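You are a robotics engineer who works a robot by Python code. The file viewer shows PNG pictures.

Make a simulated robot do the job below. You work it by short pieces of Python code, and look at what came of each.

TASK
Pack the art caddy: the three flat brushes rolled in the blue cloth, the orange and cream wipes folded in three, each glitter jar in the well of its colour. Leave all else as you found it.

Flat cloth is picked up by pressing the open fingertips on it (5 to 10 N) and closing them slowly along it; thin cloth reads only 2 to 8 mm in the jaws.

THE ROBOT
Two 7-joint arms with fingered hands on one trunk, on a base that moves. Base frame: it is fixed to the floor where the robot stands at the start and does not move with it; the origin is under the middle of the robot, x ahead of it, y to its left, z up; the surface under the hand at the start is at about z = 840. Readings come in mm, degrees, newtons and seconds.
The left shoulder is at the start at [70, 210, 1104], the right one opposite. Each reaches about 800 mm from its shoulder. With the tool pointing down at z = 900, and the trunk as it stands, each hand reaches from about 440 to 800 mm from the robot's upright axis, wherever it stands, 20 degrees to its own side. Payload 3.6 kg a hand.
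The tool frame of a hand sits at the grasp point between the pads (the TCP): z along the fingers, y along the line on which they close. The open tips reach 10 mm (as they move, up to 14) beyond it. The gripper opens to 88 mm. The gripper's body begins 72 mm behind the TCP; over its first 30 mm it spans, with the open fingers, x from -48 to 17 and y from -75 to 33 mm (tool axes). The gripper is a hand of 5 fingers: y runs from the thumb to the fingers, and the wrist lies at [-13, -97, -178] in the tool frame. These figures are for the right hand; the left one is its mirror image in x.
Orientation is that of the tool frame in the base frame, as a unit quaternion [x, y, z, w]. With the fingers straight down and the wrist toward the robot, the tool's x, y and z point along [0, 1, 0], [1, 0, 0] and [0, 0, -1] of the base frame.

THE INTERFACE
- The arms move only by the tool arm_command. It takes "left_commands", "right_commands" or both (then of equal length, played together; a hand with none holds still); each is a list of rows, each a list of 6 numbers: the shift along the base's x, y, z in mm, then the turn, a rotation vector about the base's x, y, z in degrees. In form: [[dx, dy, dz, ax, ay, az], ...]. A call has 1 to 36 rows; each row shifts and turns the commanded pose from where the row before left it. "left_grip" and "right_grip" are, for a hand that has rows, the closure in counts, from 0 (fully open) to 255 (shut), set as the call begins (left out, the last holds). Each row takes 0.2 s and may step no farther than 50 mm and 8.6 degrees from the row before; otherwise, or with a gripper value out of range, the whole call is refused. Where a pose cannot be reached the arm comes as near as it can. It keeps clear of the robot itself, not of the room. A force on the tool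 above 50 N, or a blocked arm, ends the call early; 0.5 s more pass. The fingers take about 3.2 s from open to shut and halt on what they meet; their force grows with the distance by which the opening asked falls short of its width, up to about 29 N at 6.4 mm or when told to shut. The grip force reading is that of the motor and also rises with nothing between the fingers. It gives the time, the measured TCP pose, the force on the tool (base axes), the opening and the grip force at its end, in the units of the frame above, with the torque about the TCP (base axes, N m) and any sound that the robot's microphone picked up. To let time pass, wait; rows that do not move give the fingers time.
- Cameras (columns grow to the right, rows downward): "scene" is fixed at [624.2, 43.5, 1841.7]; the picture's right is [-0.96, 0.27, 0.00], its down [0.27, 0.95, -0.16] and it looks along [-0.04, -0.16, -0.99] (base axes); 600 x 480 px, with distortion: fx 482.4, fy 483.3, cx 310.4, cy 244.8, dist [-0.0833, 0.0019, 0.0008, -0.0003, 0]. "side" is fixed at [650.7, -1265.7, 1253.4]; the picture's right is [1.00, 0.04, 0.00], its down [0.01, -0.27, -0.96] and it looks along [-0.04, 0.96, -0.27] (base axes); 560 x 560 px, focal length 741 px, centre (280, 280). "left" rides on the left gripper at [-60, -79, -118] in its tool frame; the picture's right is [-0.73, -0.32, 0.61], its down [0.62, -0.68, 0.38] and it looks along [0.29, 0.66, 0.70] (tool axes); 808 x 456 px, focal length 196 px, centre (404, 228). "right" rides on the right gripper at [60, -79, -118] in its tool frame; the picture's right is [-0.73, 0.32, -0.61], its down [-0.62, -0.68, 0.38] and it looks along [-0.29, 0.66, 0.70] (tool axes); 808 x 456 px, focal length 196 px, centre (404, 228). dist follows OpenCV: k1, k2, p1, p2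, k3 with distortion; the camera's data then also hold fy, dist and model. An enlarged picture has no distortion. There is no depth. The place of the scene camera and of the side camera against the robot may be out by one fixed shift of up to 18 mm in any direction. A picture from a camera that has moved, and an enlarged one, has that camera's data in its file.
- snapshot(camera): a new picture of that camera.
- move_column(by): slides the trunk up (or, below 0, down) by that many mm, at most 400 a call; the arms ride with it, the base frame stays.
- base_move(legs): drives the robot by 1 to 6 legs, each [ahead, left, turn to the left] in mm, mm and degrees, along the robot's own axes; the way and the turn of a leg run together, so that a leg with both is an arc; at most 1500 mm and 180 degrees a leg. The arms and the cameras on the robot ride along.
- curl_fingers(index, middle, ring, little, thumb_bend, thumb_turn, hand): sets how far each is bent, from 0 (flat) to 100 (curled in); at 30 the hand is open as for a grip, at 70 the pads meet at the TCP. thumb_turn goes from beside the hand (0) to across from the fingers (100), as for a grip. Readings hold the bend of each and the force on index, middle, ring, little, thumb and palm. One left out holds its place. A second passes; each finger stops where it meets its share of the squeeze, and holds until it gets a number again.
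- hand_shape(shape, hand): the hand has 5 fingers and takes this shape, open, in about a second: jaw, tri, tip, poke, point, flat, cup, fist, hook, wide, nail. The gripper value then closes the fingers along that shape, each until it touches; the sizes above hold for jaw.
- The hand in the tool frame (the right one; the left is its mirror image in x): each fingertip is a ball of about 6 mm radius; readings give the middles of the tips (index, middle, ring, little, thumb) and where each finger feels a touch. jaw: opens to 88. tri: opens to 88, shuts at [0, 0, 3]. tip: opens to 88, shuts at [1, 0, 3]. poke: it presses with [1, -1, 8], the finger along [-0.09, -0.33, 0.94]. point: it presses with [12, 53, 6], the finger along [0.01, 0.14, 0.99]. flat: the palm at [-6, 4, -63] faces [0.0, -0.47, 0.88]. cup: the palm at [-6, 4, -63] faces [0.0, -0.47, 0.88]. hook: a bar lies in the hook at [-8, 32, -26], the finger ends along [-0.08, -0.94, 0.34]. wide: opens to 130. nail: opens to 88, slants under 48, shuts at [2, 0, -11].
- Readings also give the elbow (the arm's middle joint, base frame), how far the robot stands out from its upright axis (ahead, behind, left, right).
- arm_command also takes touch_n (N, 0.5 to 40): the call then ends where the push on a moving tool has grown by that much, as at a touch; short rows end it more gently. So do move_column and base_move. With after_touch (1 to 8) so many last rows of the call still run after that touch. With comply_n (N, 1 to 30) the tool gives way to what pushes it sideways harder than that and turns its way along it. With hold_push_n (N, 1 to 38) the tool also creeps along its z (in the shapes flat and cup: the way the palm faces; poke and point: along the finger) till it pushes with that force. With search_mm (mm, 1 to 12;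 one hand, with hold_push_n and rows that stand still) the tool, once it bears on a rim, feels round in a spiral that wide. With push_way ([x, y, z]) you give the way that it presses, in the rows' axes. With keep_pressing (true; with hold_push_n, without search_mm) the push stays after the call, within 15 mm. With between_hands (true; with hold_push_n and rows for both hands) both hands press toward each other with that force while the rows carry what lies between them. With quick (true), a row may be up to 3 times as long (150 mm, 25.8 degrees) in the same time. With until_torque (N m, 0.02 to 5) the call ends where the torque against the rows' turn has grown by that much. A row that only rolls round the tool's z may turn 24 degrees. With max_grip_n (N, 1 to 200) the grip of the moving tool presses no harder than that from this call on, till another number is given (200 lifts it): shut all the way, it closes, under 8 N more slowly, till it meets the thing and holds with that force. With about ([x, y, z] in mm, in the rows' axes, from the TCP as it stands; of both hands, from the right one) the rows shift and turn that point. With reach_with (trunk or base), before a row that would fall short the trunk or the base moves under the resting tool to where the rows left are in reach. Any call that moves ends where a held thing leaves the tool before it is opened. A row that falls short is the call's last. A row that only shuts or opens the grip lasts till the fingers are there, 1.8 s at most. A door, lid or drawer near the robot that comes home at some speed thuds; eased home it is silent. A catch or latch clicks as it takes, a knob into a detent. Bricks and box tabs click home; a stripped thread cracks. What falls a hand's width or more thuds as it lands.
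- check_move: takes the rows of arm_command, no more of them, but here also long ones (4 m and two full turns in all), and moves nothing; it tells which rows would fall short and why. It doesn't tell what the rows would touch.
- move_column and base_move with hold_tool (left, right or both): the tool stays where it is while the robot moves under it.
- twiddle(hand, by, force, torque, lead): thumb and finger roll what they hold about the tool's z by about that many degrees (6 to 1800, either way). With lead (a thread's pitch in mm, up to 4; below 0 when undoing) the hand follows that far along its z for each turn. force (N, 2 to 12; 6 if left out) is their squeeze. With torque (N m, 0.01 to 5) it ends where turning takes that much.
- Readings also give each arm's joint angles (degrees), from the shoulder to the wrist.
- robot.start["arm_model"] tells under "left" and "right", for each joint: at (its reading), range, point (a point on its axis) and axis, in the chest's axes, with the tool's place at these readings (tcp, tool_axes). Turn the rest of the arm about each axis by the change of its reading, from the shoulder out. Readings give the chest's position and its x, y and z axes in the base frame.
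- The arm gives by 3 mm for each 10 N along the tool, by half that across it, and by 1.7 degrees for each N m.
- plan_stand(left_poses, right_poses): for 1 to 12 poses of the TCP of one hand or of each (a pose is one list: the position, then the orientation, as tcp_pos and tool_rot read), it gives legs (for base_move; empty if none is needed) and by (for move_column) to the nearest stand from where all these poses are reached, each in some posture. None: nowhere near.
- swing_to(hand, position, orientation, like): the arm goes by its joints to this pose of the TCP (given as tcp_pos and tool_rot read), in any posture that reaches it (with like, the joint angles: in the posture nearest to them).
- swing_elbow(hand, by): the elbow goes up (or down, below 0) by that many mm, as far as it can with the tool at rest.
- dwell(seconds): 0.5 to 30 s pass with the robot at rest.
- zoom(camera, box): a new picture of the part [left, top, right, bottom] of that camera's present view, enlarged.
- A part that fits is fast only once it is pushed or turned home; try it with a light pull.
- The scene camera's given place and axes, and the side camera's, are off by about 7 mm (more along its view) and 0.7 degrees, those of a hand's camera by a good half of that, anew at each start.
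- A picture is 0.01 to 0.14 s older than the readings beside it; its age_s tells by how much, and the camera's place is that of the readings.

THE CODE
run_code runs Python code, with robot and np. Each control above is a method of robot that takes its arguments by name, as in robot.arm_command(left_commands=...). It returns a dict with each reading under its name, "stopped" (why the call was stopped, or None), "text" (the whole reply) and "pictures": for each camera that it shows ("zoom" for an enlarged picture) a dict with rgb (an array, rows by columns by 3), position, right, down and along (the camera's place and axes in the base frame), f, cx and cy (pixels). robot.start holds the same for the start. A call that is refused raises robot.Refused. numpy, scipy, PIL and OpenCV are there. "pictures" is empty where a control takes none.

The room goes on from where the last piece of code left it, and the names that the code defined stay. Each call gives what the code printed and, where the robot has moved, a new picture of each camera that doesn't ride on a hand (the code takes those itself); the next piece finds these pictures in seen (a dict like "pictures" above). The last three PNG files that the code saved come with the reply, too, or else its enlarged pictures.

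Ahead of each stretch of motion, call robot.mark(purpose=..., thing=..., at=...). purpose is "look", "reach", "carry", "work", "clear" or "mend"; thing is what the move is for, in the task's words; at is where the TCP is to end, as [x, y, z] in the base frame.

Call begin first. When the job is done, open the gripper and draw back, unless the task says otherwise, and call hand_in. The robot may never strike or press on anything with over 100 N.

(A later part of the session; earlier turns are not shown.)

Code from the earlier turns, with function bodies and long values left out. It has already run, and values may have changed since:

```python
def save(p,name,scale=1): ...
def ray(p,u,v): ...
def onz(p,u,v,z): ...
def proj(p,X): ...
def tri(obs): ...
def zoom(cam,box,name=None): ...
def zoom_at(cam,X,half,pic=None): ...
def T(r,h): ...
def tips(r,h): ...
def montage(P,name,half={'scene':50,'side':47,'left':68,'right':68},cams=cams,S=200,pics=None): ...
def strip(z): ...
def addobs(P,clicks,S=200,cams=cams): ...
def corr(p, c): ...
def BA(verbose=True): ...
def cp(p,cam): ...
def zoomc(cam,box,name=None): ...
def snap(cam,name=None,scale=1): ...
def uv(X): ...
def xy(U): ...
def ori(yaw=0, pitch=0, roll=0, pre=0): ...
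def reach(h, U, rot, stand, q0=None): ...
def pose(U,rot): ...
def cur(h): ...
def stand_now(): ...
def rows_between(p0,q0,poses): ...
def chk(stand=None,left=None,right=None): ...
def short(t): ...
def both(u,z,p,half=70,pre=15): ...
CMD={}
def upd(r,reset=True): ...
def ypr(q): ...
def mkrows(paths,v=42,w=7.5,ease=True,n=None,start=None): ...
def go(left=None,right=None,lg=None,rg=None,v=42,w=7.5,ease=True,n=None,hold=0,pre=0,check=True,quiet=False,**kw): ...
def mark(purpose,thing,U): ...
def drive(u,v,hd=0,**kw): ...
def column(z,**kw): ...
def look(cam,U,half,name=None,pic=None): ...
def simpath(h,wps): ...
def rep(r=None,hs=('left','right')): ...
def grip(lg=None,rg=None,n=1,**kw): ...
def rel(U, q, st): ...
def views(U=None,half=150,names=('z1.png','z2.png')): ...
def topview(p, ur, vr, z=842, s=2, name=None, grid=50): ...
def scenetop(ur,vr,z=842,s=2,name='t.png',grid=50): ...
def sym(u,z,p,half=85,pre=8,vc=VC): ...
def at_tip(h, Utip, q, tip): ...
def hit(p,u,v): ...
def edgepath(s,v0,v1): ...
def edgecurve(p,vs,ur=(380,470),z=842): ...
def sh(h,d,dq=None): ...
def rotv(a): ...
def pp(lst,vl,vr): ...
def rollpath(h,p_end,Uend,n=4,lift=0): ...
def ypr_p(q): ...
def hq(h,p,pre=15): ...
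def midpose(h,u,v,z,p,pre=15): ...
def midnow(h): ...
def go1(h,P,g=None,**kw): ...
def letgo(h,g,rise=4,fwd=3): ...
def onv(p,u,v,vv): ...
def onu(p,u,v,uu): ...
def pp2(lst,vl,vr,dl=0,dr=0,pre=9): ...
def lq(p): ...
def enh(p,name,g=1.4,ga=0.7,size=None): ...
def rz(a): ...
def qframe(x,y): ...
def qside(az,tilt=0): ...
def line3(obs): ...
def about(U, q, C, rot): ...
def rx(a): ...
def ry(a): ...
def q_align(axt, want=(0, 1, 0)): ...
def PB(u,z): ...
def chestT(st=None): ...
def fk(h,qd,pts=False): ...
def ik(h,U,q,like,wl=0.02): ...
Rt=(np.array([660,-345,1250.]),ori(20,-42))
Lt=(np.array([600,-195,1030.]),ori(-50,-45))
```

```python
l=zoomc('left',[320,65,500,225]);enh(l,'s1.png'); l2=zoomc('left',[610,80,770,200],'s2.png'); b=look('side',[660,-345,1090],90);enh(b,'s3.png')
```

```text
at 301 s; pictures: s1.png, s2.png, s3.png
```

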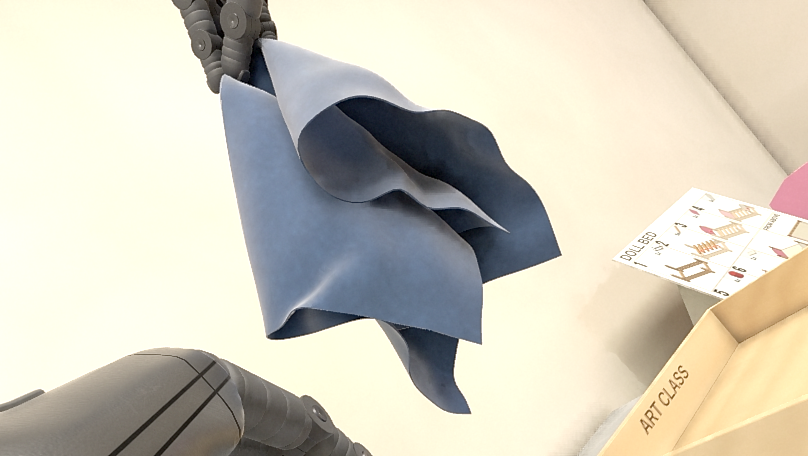

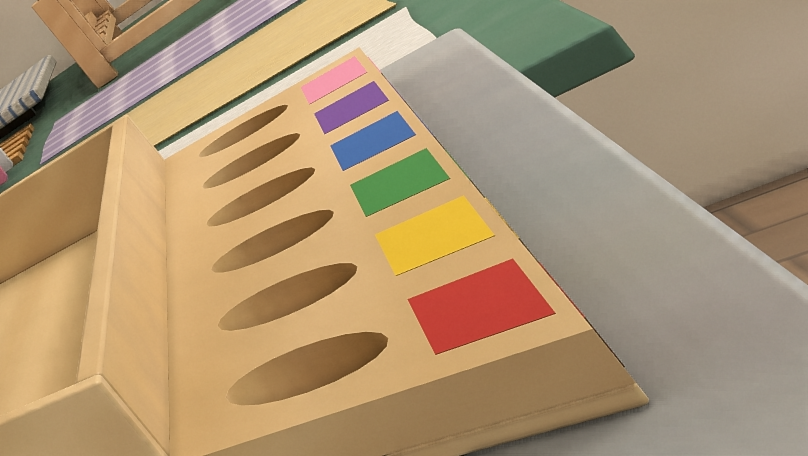

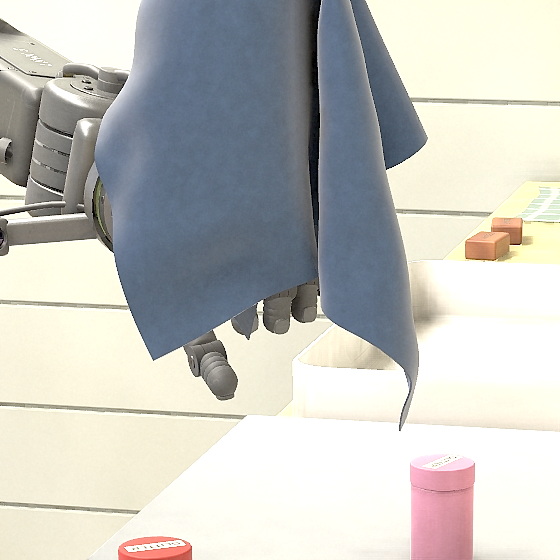

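```python
for n,obs in dict(A=[(b,153,361),(l,561,256)],B=[(b,400,430),(l,471,413)],C=[(b,249,340),(l,509,233)],C2=[(b,249,340),(l,482,344)],kink=[(b,427,140),(l,268,338)]).items():
    X,e=tri(obs); print(n,uv(X),np.round(e,1))
# edge points of B by epipolar matching
def epi(p1,pt,p2,poly):
    best=None
    poly=np.array(poly,float)
    for i in range(len(poly)-1):
        for t in np.linspace(0,1,21):
            x=poly[i]+(poly[i+1]-poly[i])*t
            X,e=tri([(p1,*pt),(p2,*x)])
            if best is None or e[0]<best[0]: best=(e[0],uv(X),x)
    return best
e1=[(471,413),(447,412),(415,385),(400,355),(375,320)]; e2=[(471,413),(466,397),(456,382),(454,370),(458,340)]
for pt in [(410,400),(405,372),(380,350),(335,325)]:
    print(pt,[ (round(x[0],1),x[1],np.round(x[2])) for x in (epi(b,pt,l,e1),epi(b,pt,l,e2))])
for pt in [(413,400),(419,365),(412,300)]:
    print(pt,[ (round(x[0],1),x[1],np.round(x[2])) for x in (epi(b,pt,l,e1),epi(b,pt,l,e2))])
```

```text
A [ 632.  -409.9 1074. ] [0.1 0.1]
B [ 705.5 -356.6 1040.5] [0.4 0.4]
C [ 685.6 -474.1 1105.2] [7.7 7.7]
C2 [ 643.9 -332.7 1065.3] [0.2 0.2]
kink [ 698.9 -279.1 1135.4] [2. 2.]
(410, 400) [(0.1, array([ 707. , -345.7, 1049.2]), array([449., 412.])), (0.1, array([ 711.9, -369.5, 1055.4]), array([460., 388.]))]
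(405, 372) [(0.1, array([ 704. , -340.1, 1058.3]), array([436., 403.])), (0.1, array([ 711.1, -374.6, 1066.3]), array([454., 370.]))]
(380, 350) [(0.2, array([ 692.2, -328.6, 1063. ]), array([429., 397.])), (0.0, array([ 703.9, -381.7, 1075.3]), array([457., 348.]))]
(335, 325) [(0.1, array([ 670.7, -308.8, 1067.5]), array([421., 390.])), (1.3, array([ 683.7, -364.3, 1078.1]), array([458., 340.]))]
(413, 400) [(0.0, array([ 708.2, -346.2, 1049.5]), array([448., 412.])), (0.1, array([ 713.1, -370.6, 1055.5]), array([460., 388.]))]
(419, 365) [(0.0, array([ 710. , -344.5, 1062. ]), array([431., 398.])), (0.0, array([ 720.1, -394.6, 1073.8]), array([456., 354.]))]
(412, 300) [(0.0, array([ 707. , -343. , 1085.1]), array([406., 367.])), (8.4, array([ 716.1, -396.2, 1087.6]), array([458., 340.]))]
at 301 s; pictures: none, as the robot has not moved
```

```python
q=qside(-88); G=np.array([709,-355,1062.])
path=[(np.array([690,-265,1042.]),q),(G,q)]
print(short(chk(left=path+[(np.array([690,-250,1150.]),ori(-20,-25,-40)),(np.array([640,-220,1240.]),ori(-20,-42))])))
mark('reach','blue cloth: corner',G)
r=go(left=path,v=30,w=7,hold=1)
l=look('left',G,110);enh(l,'s1.png'); b=look('side',G,60);enh(b,'s2.png')
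```

```text
every row is in reach
L t=305.5 uv [ 709.3 -355.8 1062. ] ypr [  1.8   0.  -90. ] F [-1.9 -1.8  1.7] w 36.4 g 0.1 ff [0.1, 0.0, 0.0, 0.0, 0.0, 0.0] q [60, 22, -76, 69, 27, 10, 126] elz 1106.0
at 305 s; pictures: scene, side, s1.png, s2.png
```

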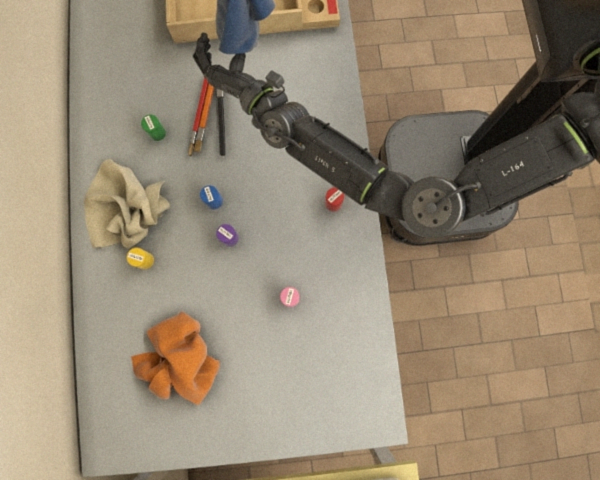

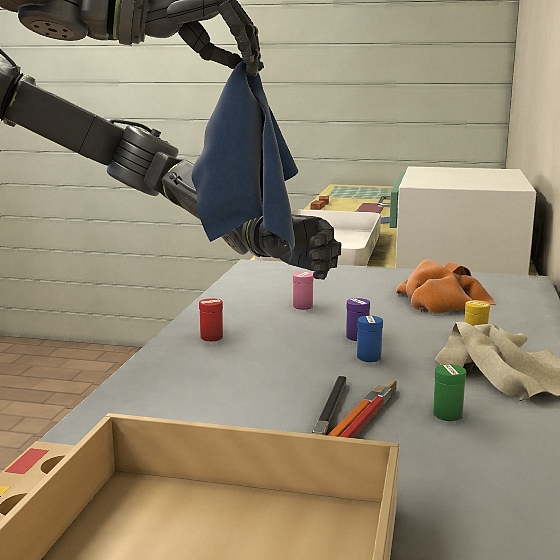

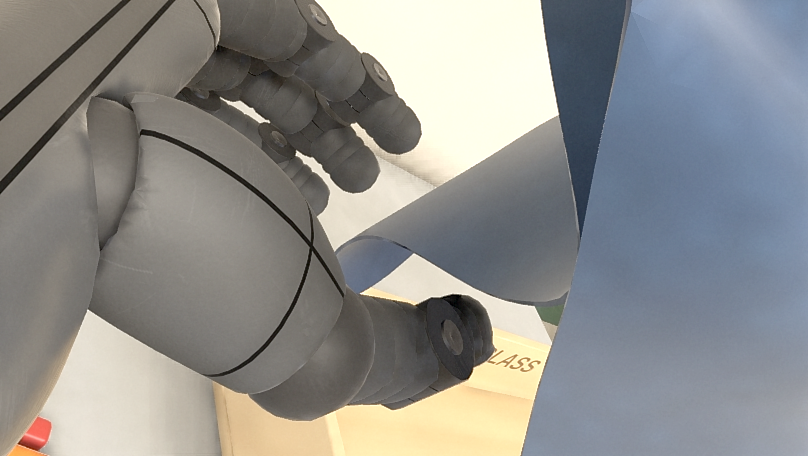

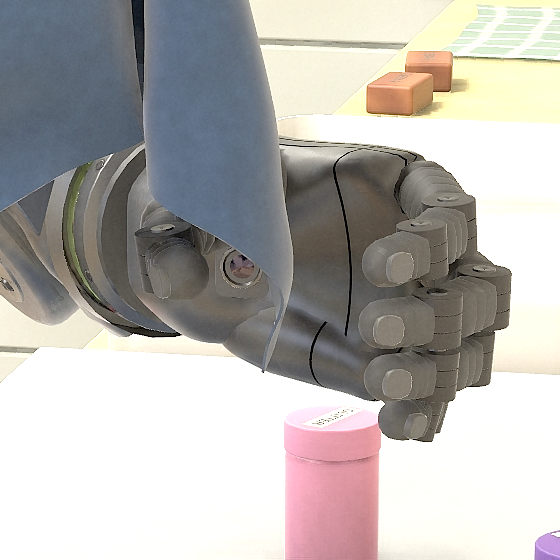

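```python
grip(lg=255,n=6,max_grip_n=14)
l=look('left',G,110);enh(l,'s1.png')
Lh=(np.array([610,-235,1255.]),ori(-20,-42))
mark('carry','blue cloth: lift by its corner',Lh[0])
r=go(left=[(np.array([690,-265,1140.]),ori(-10,-22,-48)),Lh],right=[(np.array([645,-385,1245.]),ori(22,-42)),(np.array([620,-420,1225.]),ori(25,-42))],v=30,w=7,hold=1)
b=look('side',[620,-330,1150],150);enh(b,'s2.png'); c=snap('right','s3.png')
```

```text
STOPPED: stopped in row 4 (left hand): the force on the tool passed its limit at 97 N (the readings are from after the stop); the commanded pose is now the measured one
  >> left_mean force [-1.92, -1.57, 2.06]
  >> right_mean force [-0.15, -0.65, -1.27]
  >> stops so far 1, the hardest at 97 N
L t=308.6 uv [ 709.1 -355.7 1062.3] ypr [  1.8  -0.1 -89.9] F [-2.9 -2.6  2.4] w 0.0 g 13.8 ff [0.0, 0.0, 0.0, 0.0, 0.1, 0.0] q [60, 22, -76, 69, 27, 10, 126] elz 1106.0
  >> stops so far 1, the hardest at 97 N
L t=313.3 uv [ 610.2 -235.6 1254.8] ypr [-19.7 -42.   -0.2] F [ 0.1 -0.8 -1.1] w 0.0 g 13.3 ff [0.0, 0.1, 0.0, 0.0, 0.0, 0.0] q [135, 41, -125, 126, 24, -49, 107] elz 1409.0
R t=313.3 uv [ 620.4 -420.2 1225.5] ypr [ 25.1 -42.1   0. ] F [ 0.3  1.7 -0.4] w 0.0 g 21.8 ff [0.0, 0.0, 0.1, 0.0, 0.0, 0.1] q [129, 55, -126, 124, 15, -35, 99] elz 1357.0
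at 314 s; hardest force stop 97 N; pictures: scene, side, s1.png, s2.png, s3.png
```

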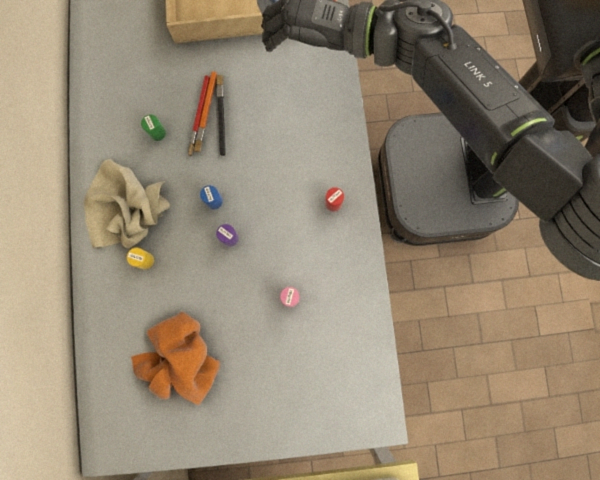

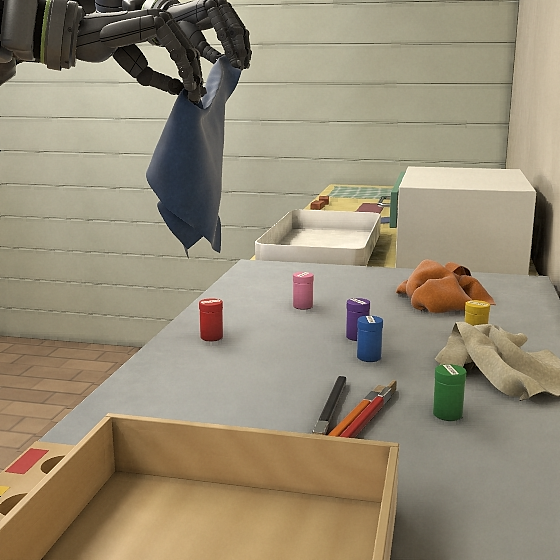

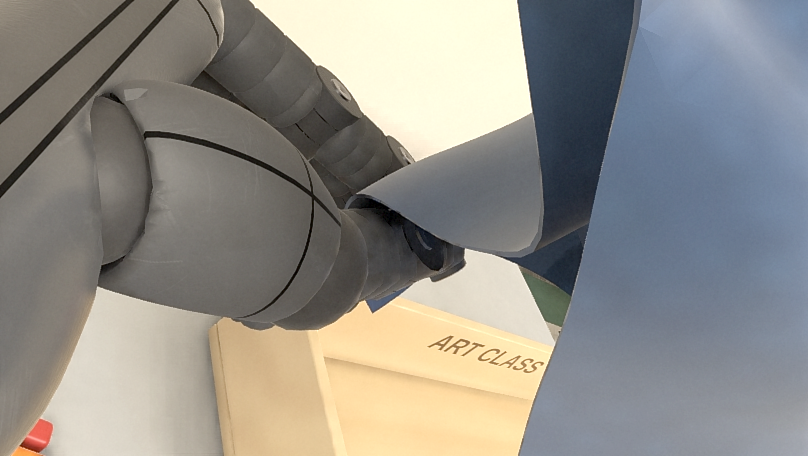

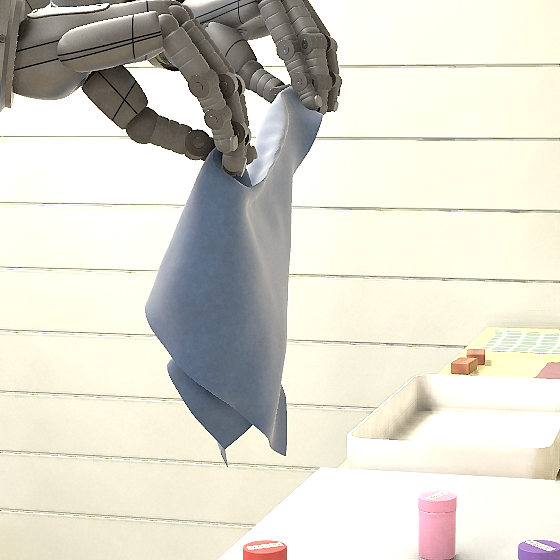

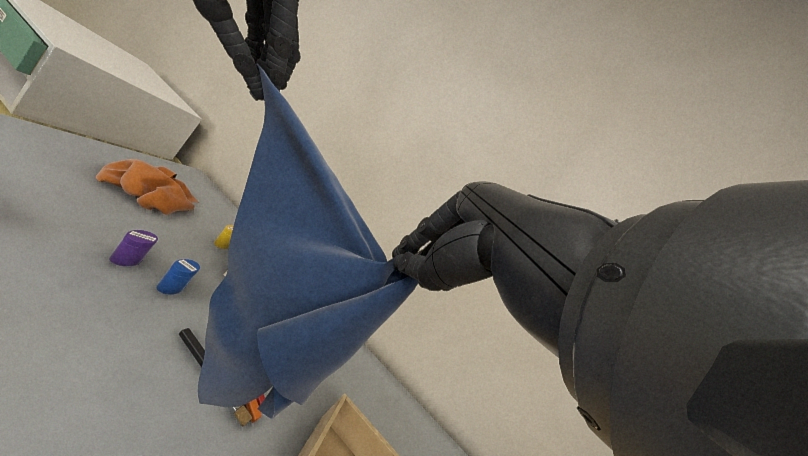

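```python
mark('clear','blue cloth: let go of the pleat',[600,-440,1200])
r=go(right=[sh('right',[0,20,-15])],rg=140,n=5)
r=go(right=[(np.array([590,-450,1190.]),ori(35,-42))],v=25,hold=4)
b=look('side',[610,-260,1050],190);enh(b,'s2.png'); c=snap('right','s3.png')
```

```text
>> stops so far 1, the hardest at 97 N
R t=315.4 uv [ 620.3 -399.6 1210.5] ypr [ 25.1 -42.   -0.1] F [ 0.4 -1.2 -0.9] w 39.4 g 0.0 ff [0.1, 0.1, 0.0, 0.1, 0.0, 0.1] q [124, 52, -124, 125, 12, -39, 102] elz 1351.0
  >> left_mean force [-0.07, 0.56, -1.16]
  >> right_mean force [0.54, -0.08, -0.83]
  >> stops so far 1, the hardest at 97 N
R t=317.3 uv [ 590.  -449.6 1190.8] ypr [ 35.4 -42.3  -0.4] F [ 0.5 -0.2 -1.1] w 39.4 g 0.1 ff [0.0, 0.0, 0.0, 0.1, 0.1, 0.1] q [125, 68, -128, 127, 7, -18, 94] elz 1312.0
at 318 s; pictures: scene, side, s2.png, s3.png
```

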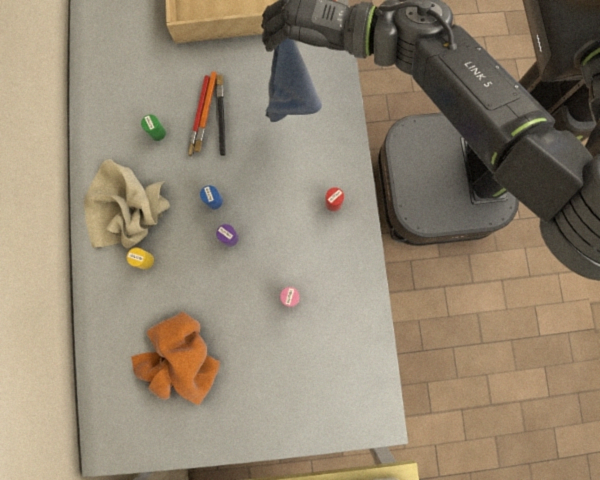

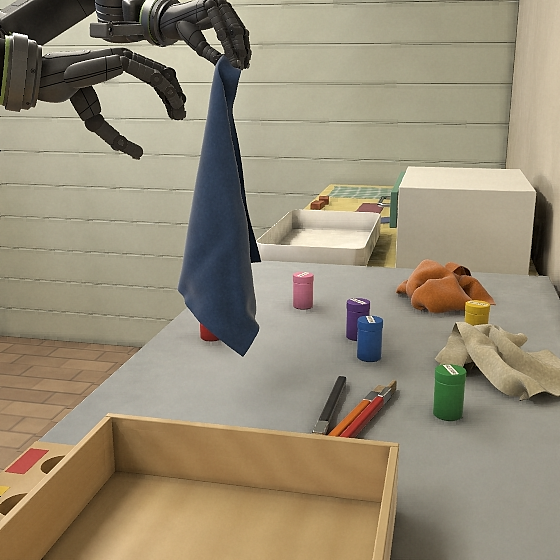

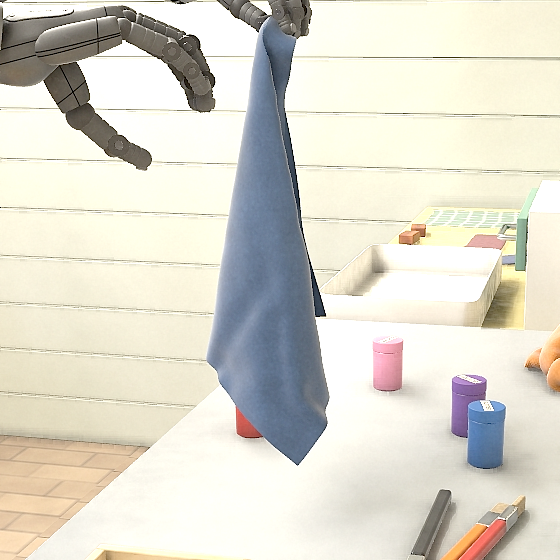

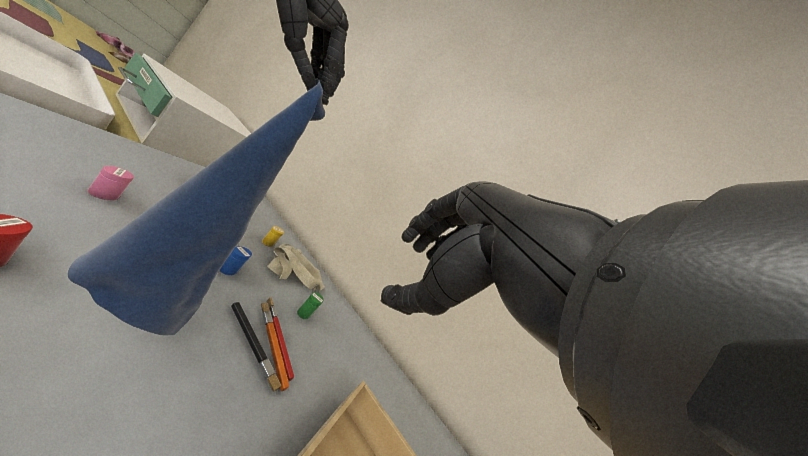

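```python
l=look('left',[610,-235,1050],170);enh(l,'s1.png'); a=look('scene',[610,-235,980],50);enh(a,'s2.png'); b=look('side',[610,-235,960],90);enh(b,'s3.png')
```

```text
at 322 s; pictures: s1.png, s2.png, s3.png
```

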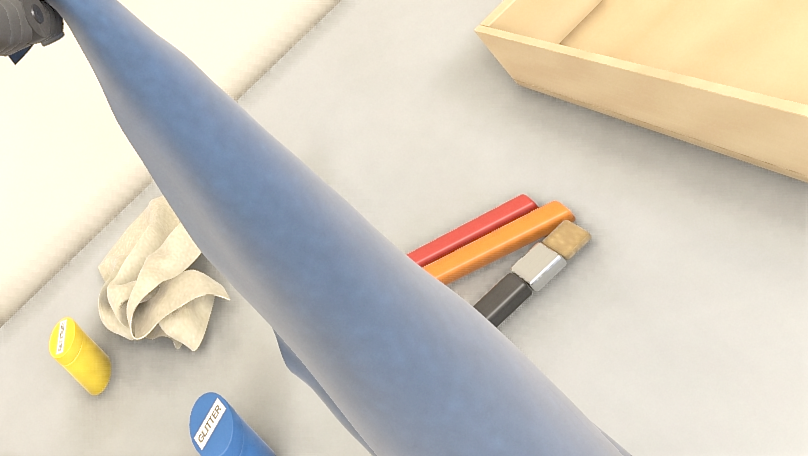

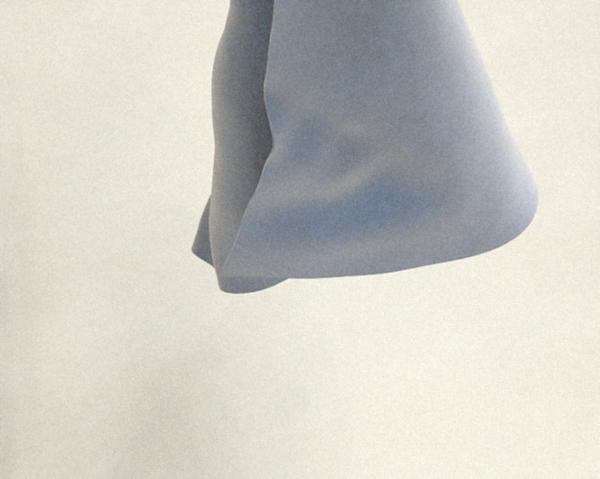

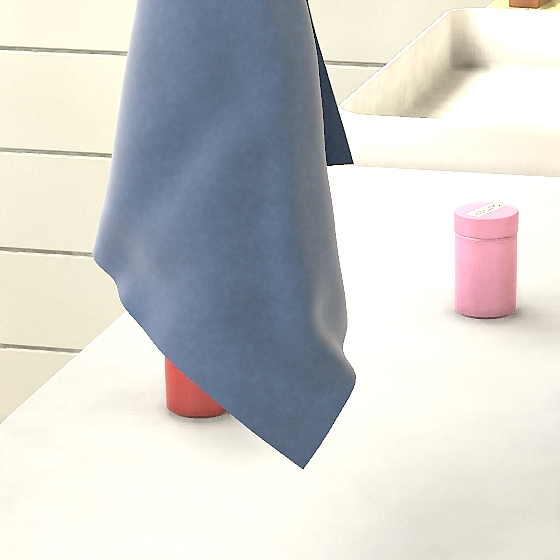

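```python
for n,obs in dict(D=[(b,353,163),(a,218,277)],low=[(b,303,469),(a,192,250)],near=[(b,94,258),(a,538,203)]).items():
    X,e=tri(obs); print(n,uv(X),np.round(e,1))
pl=[(272,0),(265,100),(273,150),(245,215),(218,277)]
for pt in [(340,125),(325,70),(310,10)]: print('edge',epi(b,pt,a,pl))
pl=[(218,277),(290,278),(400,268),(480,255),(525,235),(538,203)]
print('hem',epi(b,(328,165),a,pl))
pl=[(230,0),(213,80),(212,240),(222,291)]
for pt in [(355,375),(345,300),(328,180),(322,100)]: print('fold',epi(b,pt,a,pl))
```

```text
D [ 637.2 -215.4 1007.8] [0.2 0.2]
low [ 641.3 -280.2  894.7] [9.7 9.7]
near [ 532.3 -247.8  968.6] [0.4 0.4]
edge (0.1774172168499508, array([ 632. , -216.5, 1024.3]), array([230.2, 249.1]))
edge (0.12907377192318378, array([ 625.5, -216.8, 1047.6]), array([246.4, 211.8]))
edge (0.03650071961925974, array([ 619.1, -215.5, 1072.5]), array([261.8, 176. ]))
hem (0.1930627963274528, array([ 626.1, -214.8, 1006.2]), array([254. , 277.5]))
fold (2.519886296196887, array([ 642.6, -247.2,  924.6]), array([222., 291.]))
fold (0.01651992390610909, array([ 639.4, -240.5,  955.1]), array([218.5, 273.1]))
fold (0.18156407134084945, array([ 635.6, -250.8, 1009.3]), array([212.4, 168. ]))
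fold (0.03640598286739163, array([ 632.9, -249.7, 1042.3]), array([212.8, 120. ]))
at 322 s; pictures: none, as the robot has not moved
```

```python
rep()
UL,qLh=cur('left'); Dc=np.array([637.2,-215.4,1007.8])
def qsideR(az):
    z=np.array([np.cos(np.radians(az)),np.sin(np.radians(az)),0]);x=np.array([0,0,1.]);return qframe(x,np.cross(z,x))
for dy in (-80,-90,-100):
  for pos in ([600,-235,1255],[560,-280,1255],[600,-300,1250]):
    pos=np.array(pos,float);Dn=pos+rz(dy).apply(Dc-UL);q=qsideR(180+dy);zz=uv(q.apply([0,0,1]))
    print(dy,pos,np.round(Dn),'L:',short(chk(left=[(pos,rz(dy)*qLh)]))[:90],'R:',short(chk(right=[(Dn-80*zz+[0,0,14],q),(Dn+10*zz+[0,0,14],q)]))[:110])
```

```text
L t=317.3 uv [ 609.8 -234.9 1255.1] ypr [-19.7 -41.9  -0.3] F [-0.3  0.6 -1.2] w 0.0 g 14.1 ff [0.0, 0.0, 0.0, 0.0, 0.1, 0.1] q [135, 41, -125, 126, 24, -49, 107] elz 1409.0
R t=317.3 uv [ 590.  -449.6 1190.8] ypr [ 35.4 -42.3  -0.4] F [ 0.5 -0.2 -1.1] w 39.4 g 0.1 ff [0.0, 0.0, 0.0, 0.1, 0.1, 0.1] q [125, 68, -128, 127, 7, -18, 94] elz 1312.0
-80 [ 600. -235. 1255.] [ 624. -259. 1008.] L: every row is in reach R: every row is in reach
-80 [ 560. -280. 1255.] [ 584. -304. 1008.] L: every row is in reach R: every row is in reach
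-80 [ 600. -300. 1250.] [ 624. -324. 1003.] L: every row is in reach R: every row is in reach
-90 [ 600. -235. 1255.] [ 620. -262. 1008.] L: left hand would fall short: row 1 (row 1: joint 6 at its end (1 is at the shoulder); short R: every row is in reach
-90 [ 560. -280. 1255.] [ 580. -307. 1008.] L: every row is in reach R: every row is in reach
-90 [ 600. -300. 1250.] [ 620. -327. 1003.] L: every row is in reach R: every row is in reach
-100 [ 600. -235. 1255.] [ 614. -265. 1008.] L: left hand would fall short: row 1 (row 1: joint 6 at its end (1 is at the shoulder); short R: every row is in reach
-100 [ 560. -280. 1255.] [ 574. -310. 1008.] L: left hand would fall short: row 1 (row 1: joint 6 at its end (1 is at the shoulder); short R: every row is in reach
-100 [ 600. -300. 1250.] [ 614. -330. 1003.] L: left hand would fall short: row 1 (row 1: joint 6 at its end (1 is at the shoulder); short R: every row is in reach
at 322 s; pictures: scene, side
```

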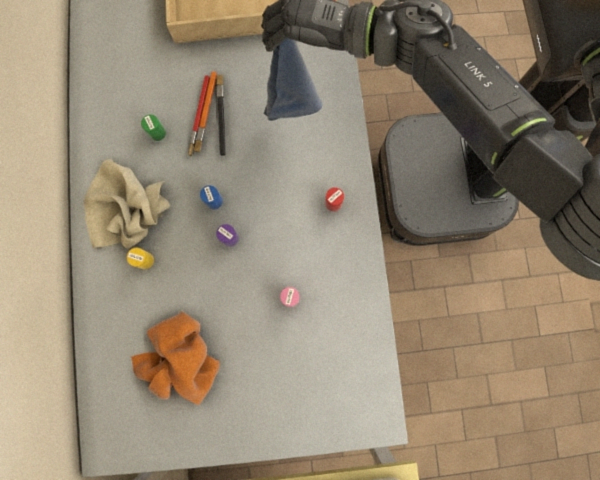

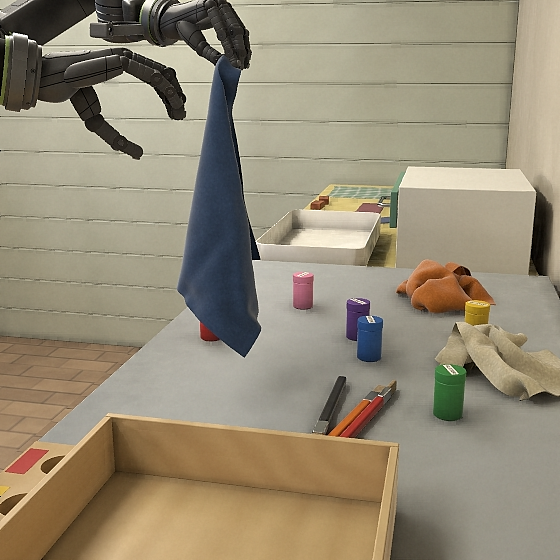

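```python
pos=np.array([575,-270,1255.]);dy=-90
Dn=pos+rz(dy).apply(Dc-UL);qr=qsideR(90)
pre=Dn+[8,-75,14]
mark('reach','blue cloth: second corner',pre)
for h in('left','right'): CMD[h]=cur(h)
r=go(left=[((UL+pos)/2,rz(dy/2)*qLh),(pos,rz(dy)*qLh)],right=[(np.array([598,-430,1090.]),ori(15,-20,48)),(pre,qr)],rg=175,v=30,w=6,hold=3)
c=look('right',Dn,130);enh(c,'s1.png'); a=look('scene',Dn,45);enh(a,'s2.png'); b=look('side',Dn,70);enh(b,'s3.png');print(Dn)
```

```text
>> left_mean force [-0.08, -0.48, 0.67]
  >> right_mean force [0.48, 0.75, 0.22]
  >> stops so far 1, the hardest at 97 N
L t=325.8 uv [ 575.4 -269.1 1255.4] ypr [-110.1  -42.     0.1] F [ 0.2 -0.5  0.6] w 0.0 g 14.3 ff [0.0, 0.0, 0.1, 0.1, 0.0, 0.0] q [110, 30, -112, 67, 10, 77, 89] elz 1333.0
R t=325.8 uv [ 602.6 -373.  1021.6] ypr [-0.   0.1 90. ] F [-0.1  0.8  0.1] w 29.2 g 0.0 ff [0.0, 0.0, 0.0, 0.0, 0.0, 0.0] q [54, 51, -84, 94, 47, 21, 106] elz 1121.9
[ 594.5 -297.4 1007.7]
at 326 s; pictures: scene, side, s1.png, s2.png, s3.png
```

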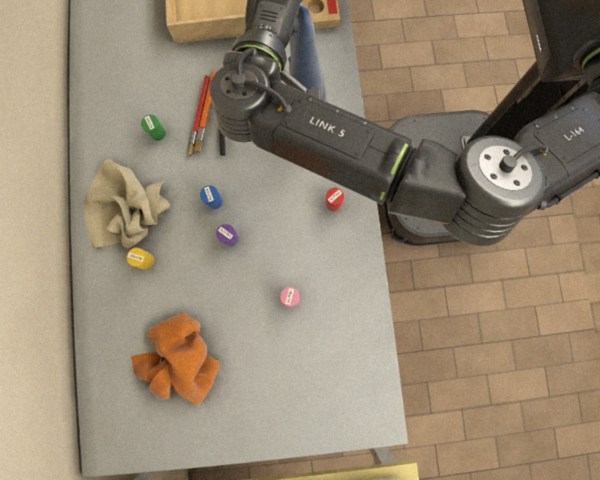

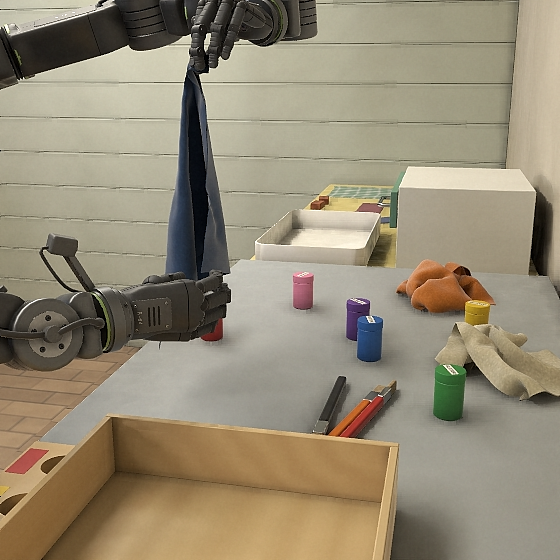

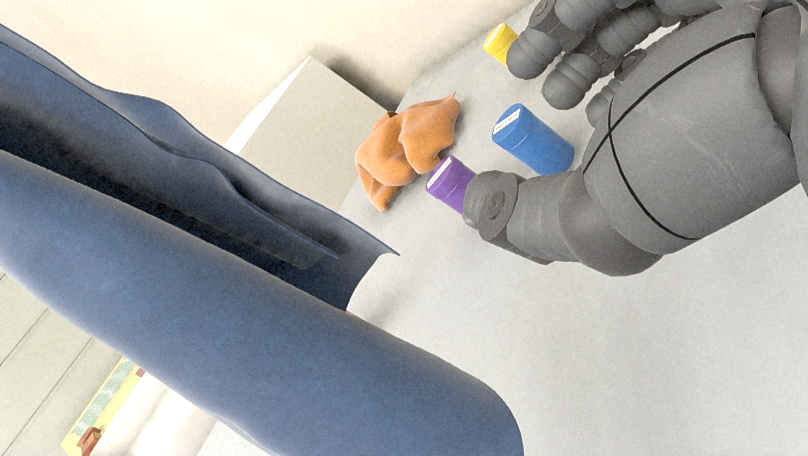

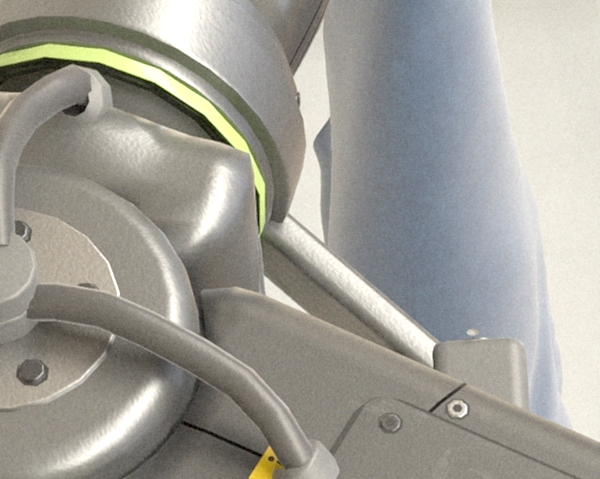

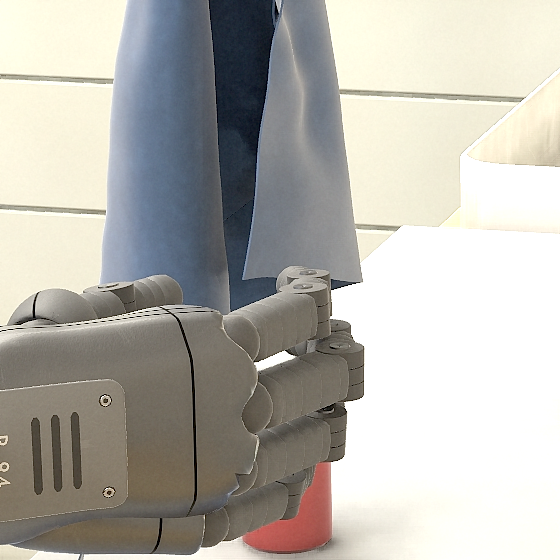

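```python
enh(b,'s3.png',g=2.6,ga=0.55)
X,e=tri([(b,244,279),(c,399,254)]);Dn=uv(X);print('D',Dn,e)
edge=[(399,254),(380,240),(330,205),(240,155),(200,132),(170,107),(140,95),(105,90)]
for pt in [(250,235),(256,180),(262,110)]: print('edge',epi(b,pt,c,edge))
hem=[(399,254),(382,253),(365,270),(350,295),(346,310)]
for pt in [(270,277),(300,279),(360,283)]: print('hem',epi(b,pt,c,hem))
for z in (1010,990,975,960): print('A on z',z,uv(onz(c,337,258,z)) , np.round(proj(b,onz(c,337,258,z))))
fold=[(0,150),(200,242),(350,312),(480,378)]
for pt in [(229,280),(222,200),(215,100)]: print('fold',epi(b,pt,c,fold))
```

```text
D [ 584.5 -303.7 1009.4] [0.5718064320213108, 0.571806432021469]
edge (0.21258945514418393, array([ 586.1, -301.1, 1023. ]), array([362.5, 227.8]))
edge (0.005935867469274769, array([ 587.4, -297.7, 1039.7]), array([316.5, 197.5]))
edge (0.32292213728457503, array([ 588. , -291.9, 1059.8]), array([258., 165.]))
hem (0.019228709855000123, array([ 587.8, -288.2, 1006.7]), array([387.1, 253.3]))
hem (0.0014117310715468063, array([ 579.6, -232.4,  990.8]), array([346.4, 308.5]))
hem (0.00434074544756179, array([ 597.7, -224.6,  988.4]), array([365., 270.]))
A on z 1010 [ 588.7 -250.7 1010. ] [309. 237.]
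A on z 990 [ 607.  -184.9  990. ] [419. 250.]
A on z 975 [ 620.8 -135.7  975. ] [493. 259.]
A on z 960 [634.5 -86.4 960. ] [560. 267.]
fold (0.22702288344580696, array([ 569.8, -274.8, 1001.4]), array([356.5, 315.3]))
fold (0.022815329692458034, array([ 568.1, -274. , 1026.8]), array([290., 284.]))
fold (0.16249735174295024, array([ 566. , -271.6, 1057.9]), array([200., 242.]))
at 326 s; pictures: s3.png
```

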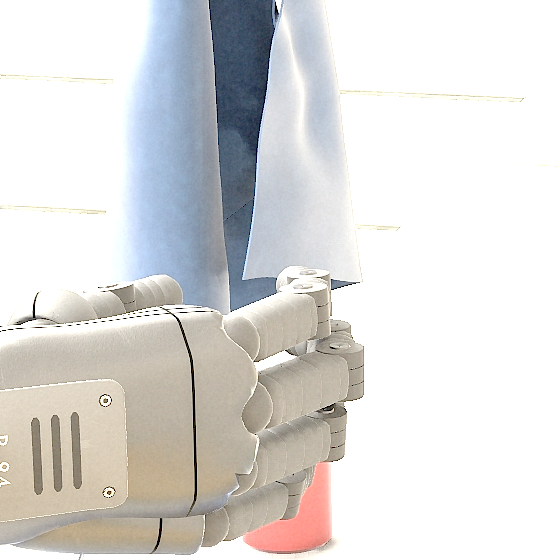

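```python
qr=qsideR(74); zz=uv(qr.apply([0,0,1])); G=np.array([593.5,-292,1024.])
mark('reach','blue cloth: second corner',G)
r=go(right=[(G-35*zz,qr),(G,qr)],rg=188,v=18,w=6,hold=1)
c=look('right',G,110);enh(c,'s1.png'); b=look('side',G,60);enh(b,'s3.png')
```

```text
>> stops so far 1, the hardest at 97 N
R t=327.8 uv [ 593.6 -291.6 1024.2] ypr [-15.7   0.1  90.2] F [0.1 0.7 0. ] w 23.1 g 0.0 ff [0.1, 0.0, 0.1, 0.1, 0.0, 0.0] q [10, 15, -27, 106, 40, -18, 69] elz 956.0
at 329 s; pictures: scene, side, s1.png, s3.png
```

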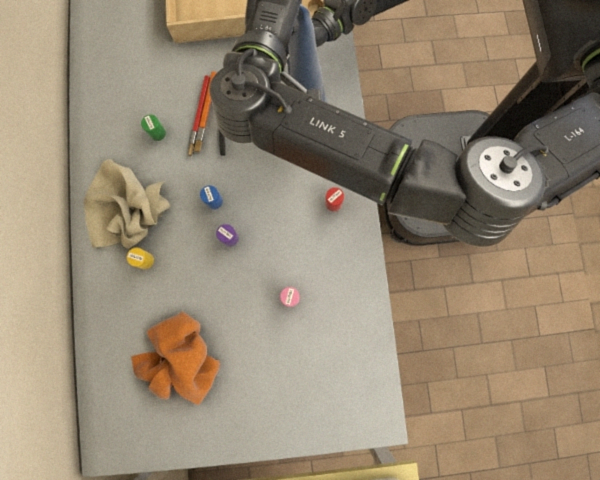

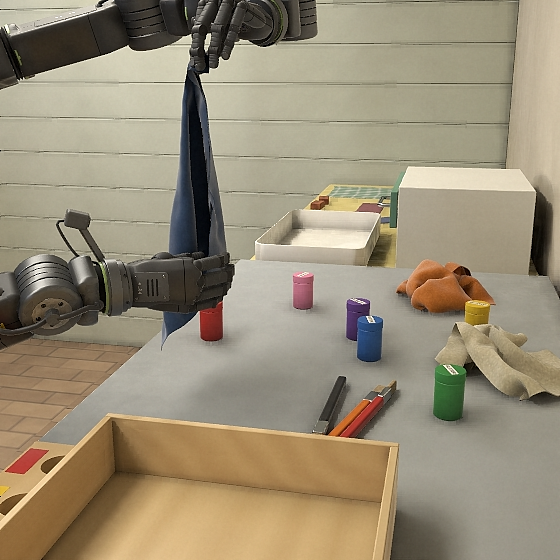

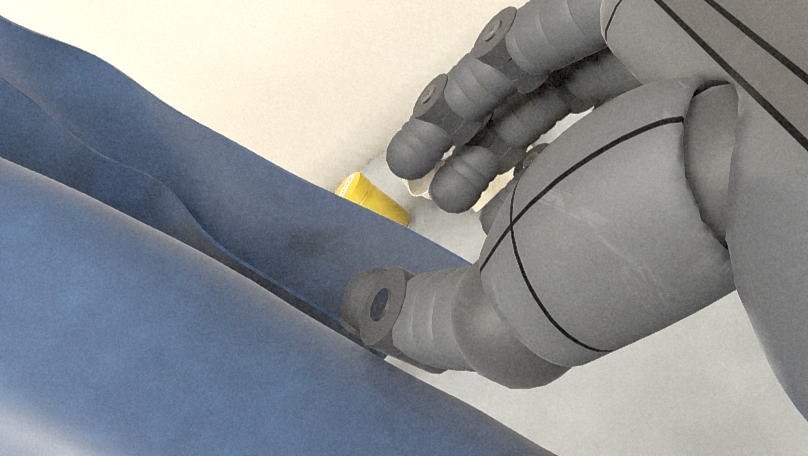

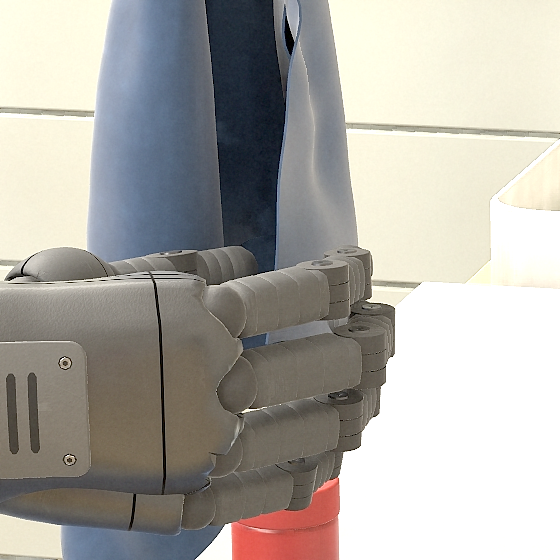

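```python
r=grip(rg=255,n=8,max_grip_n=7)
c=look('right',G,110);enh(c,'s1.png')
VC=-305
Lp=[(np.array([565,-230,1235.]),ori(-65,-42)),(np.array([545,VC+110,1190.]),ori(-12,-42))]
Rp=[(np.array([575,-375,1070.]),ori(0,-20,48)),(np.array([545,VC-110,1190.]),ori(12,-42))]
print(np.linalg.norm(Lp[0][0]-Rp[0][0]), short(chk(left=Lp,right=Rp)))
```

```text
>> left_mean force [-0.02, -0.97, 0.63]
  >> right_mean force [0.22, 0.75, -0.05]
  >> stops so far 1, the hardest at 97 N
R t=331.3 uv [ 593.8 -291.6 1024.3] ypr [-15.8   0.   90.1] F [ 0.   0.5 -0.3] w 0.0 g 6.8 ff [0.0, 0.0, 0.0, 0.0, 0.1, 0.0] q [10, 15, -27, 106, 40, -18, 69] elz 956.0
219.88633427296023 every row is in reach
at 332 s; pictures: scene, side, s1.png
```

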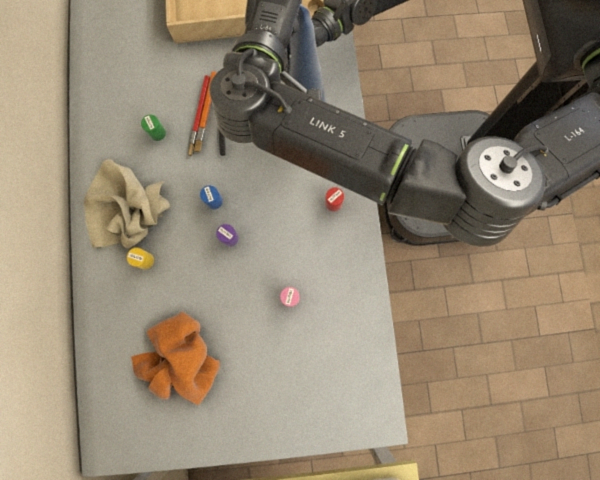

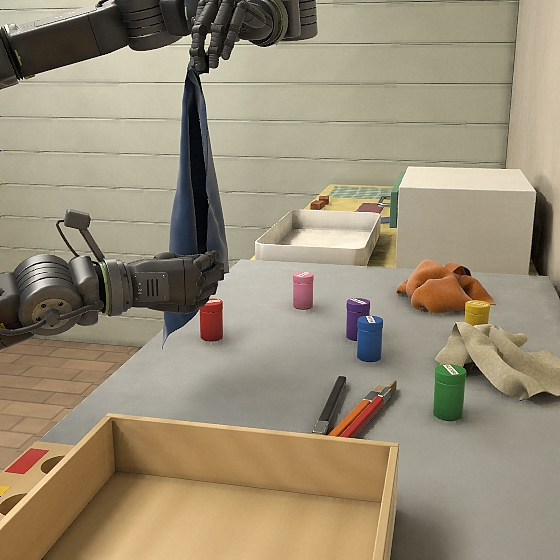

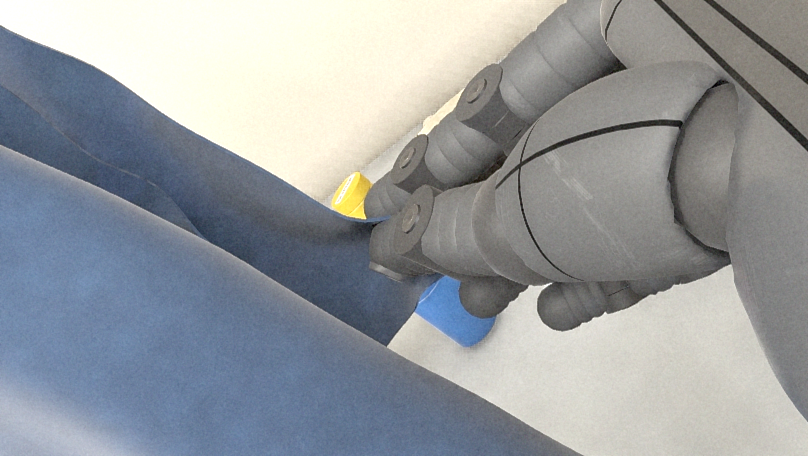

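```python
mark('carry','blue cloth: spread it',Rp[1][0])
r=go(left=Lp,right=Rp,v=30,w=6.5,hold=3)
b=look('side',[545,VC,1050],170);enh(b,'s3.png'); l=snap('left');enh(l,'s1.png'); c=snap('right');enh(c,'s2.png')
```

```text
>> left_mean force [-0.16, 0.73, -0.63]
  >> right_mean force [-0.21, -0.06, -1.56]
  >> stops so far 1, the hardest at 97 N
L t=336.4 uv [ 545.  -194.4 1190.6] ypr [-12.3 -42.1   0.2] F [-0.3  0.6 -0.8] w 0.0 g 14.5 ff [0.0, 0.1, 0.1, 0.0, 0.1, 0.0] q [125, 50, -124, 144, 14, -71, 108] elz 1358.0
R t=336.4 uv [ 545.5 -415.3 1190.4] ypr [ 11.9 -41.8   0.3] F [-0.2 -0.5 -0.9] w 0.0 g 6.5 ff [0.1, 0.0, 0.0, 0.1, 0.1, 0.0] q [50, 47, -43, 144, 14, -81, 58] elz 1117.0
at 337 s; pictures: scene, side, s3.png, s1.png, s2.png
```

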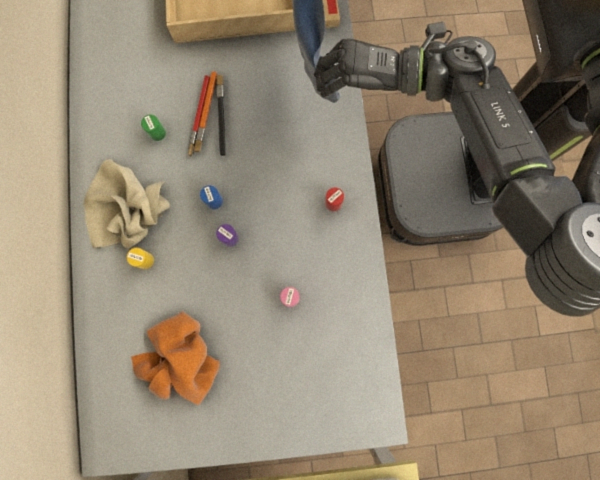

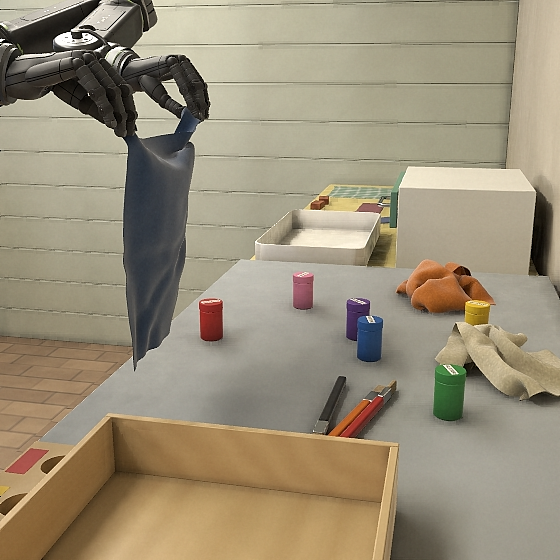

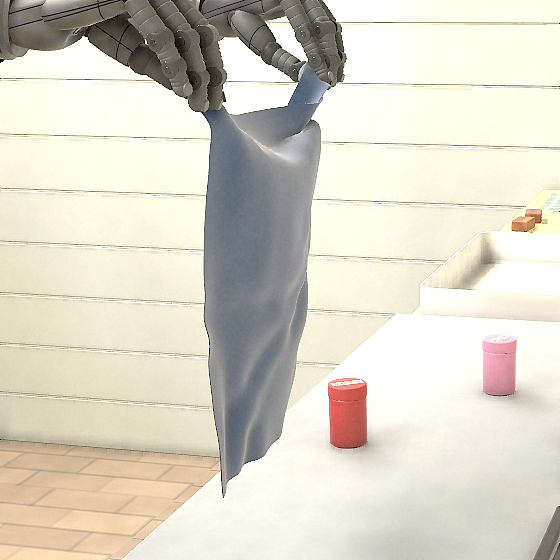

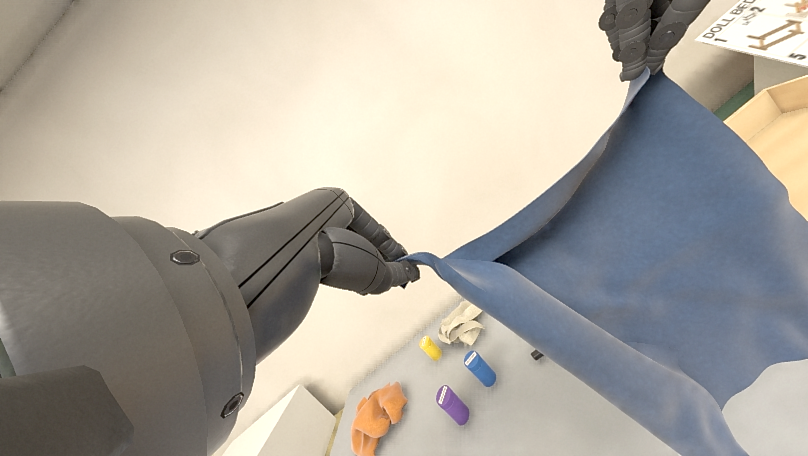

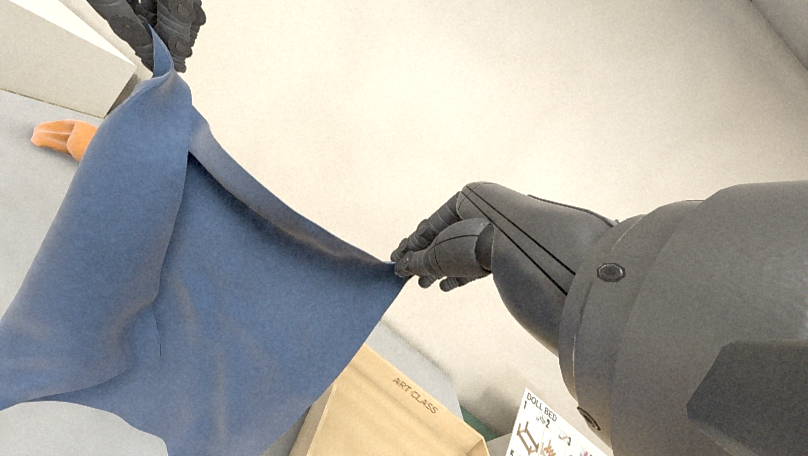

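```python
l=zoomc('left',[360,215,560,330]);enh(l,'s1.png'); c=zoomc('right',[60,0,300,200]);enh(c,'s2.png'); b=look('side',[545,-215,1160],45);enh(b,'s3.png')
```

```text
at 337 s; pictures: s1.png, s2.png, s3.png
```

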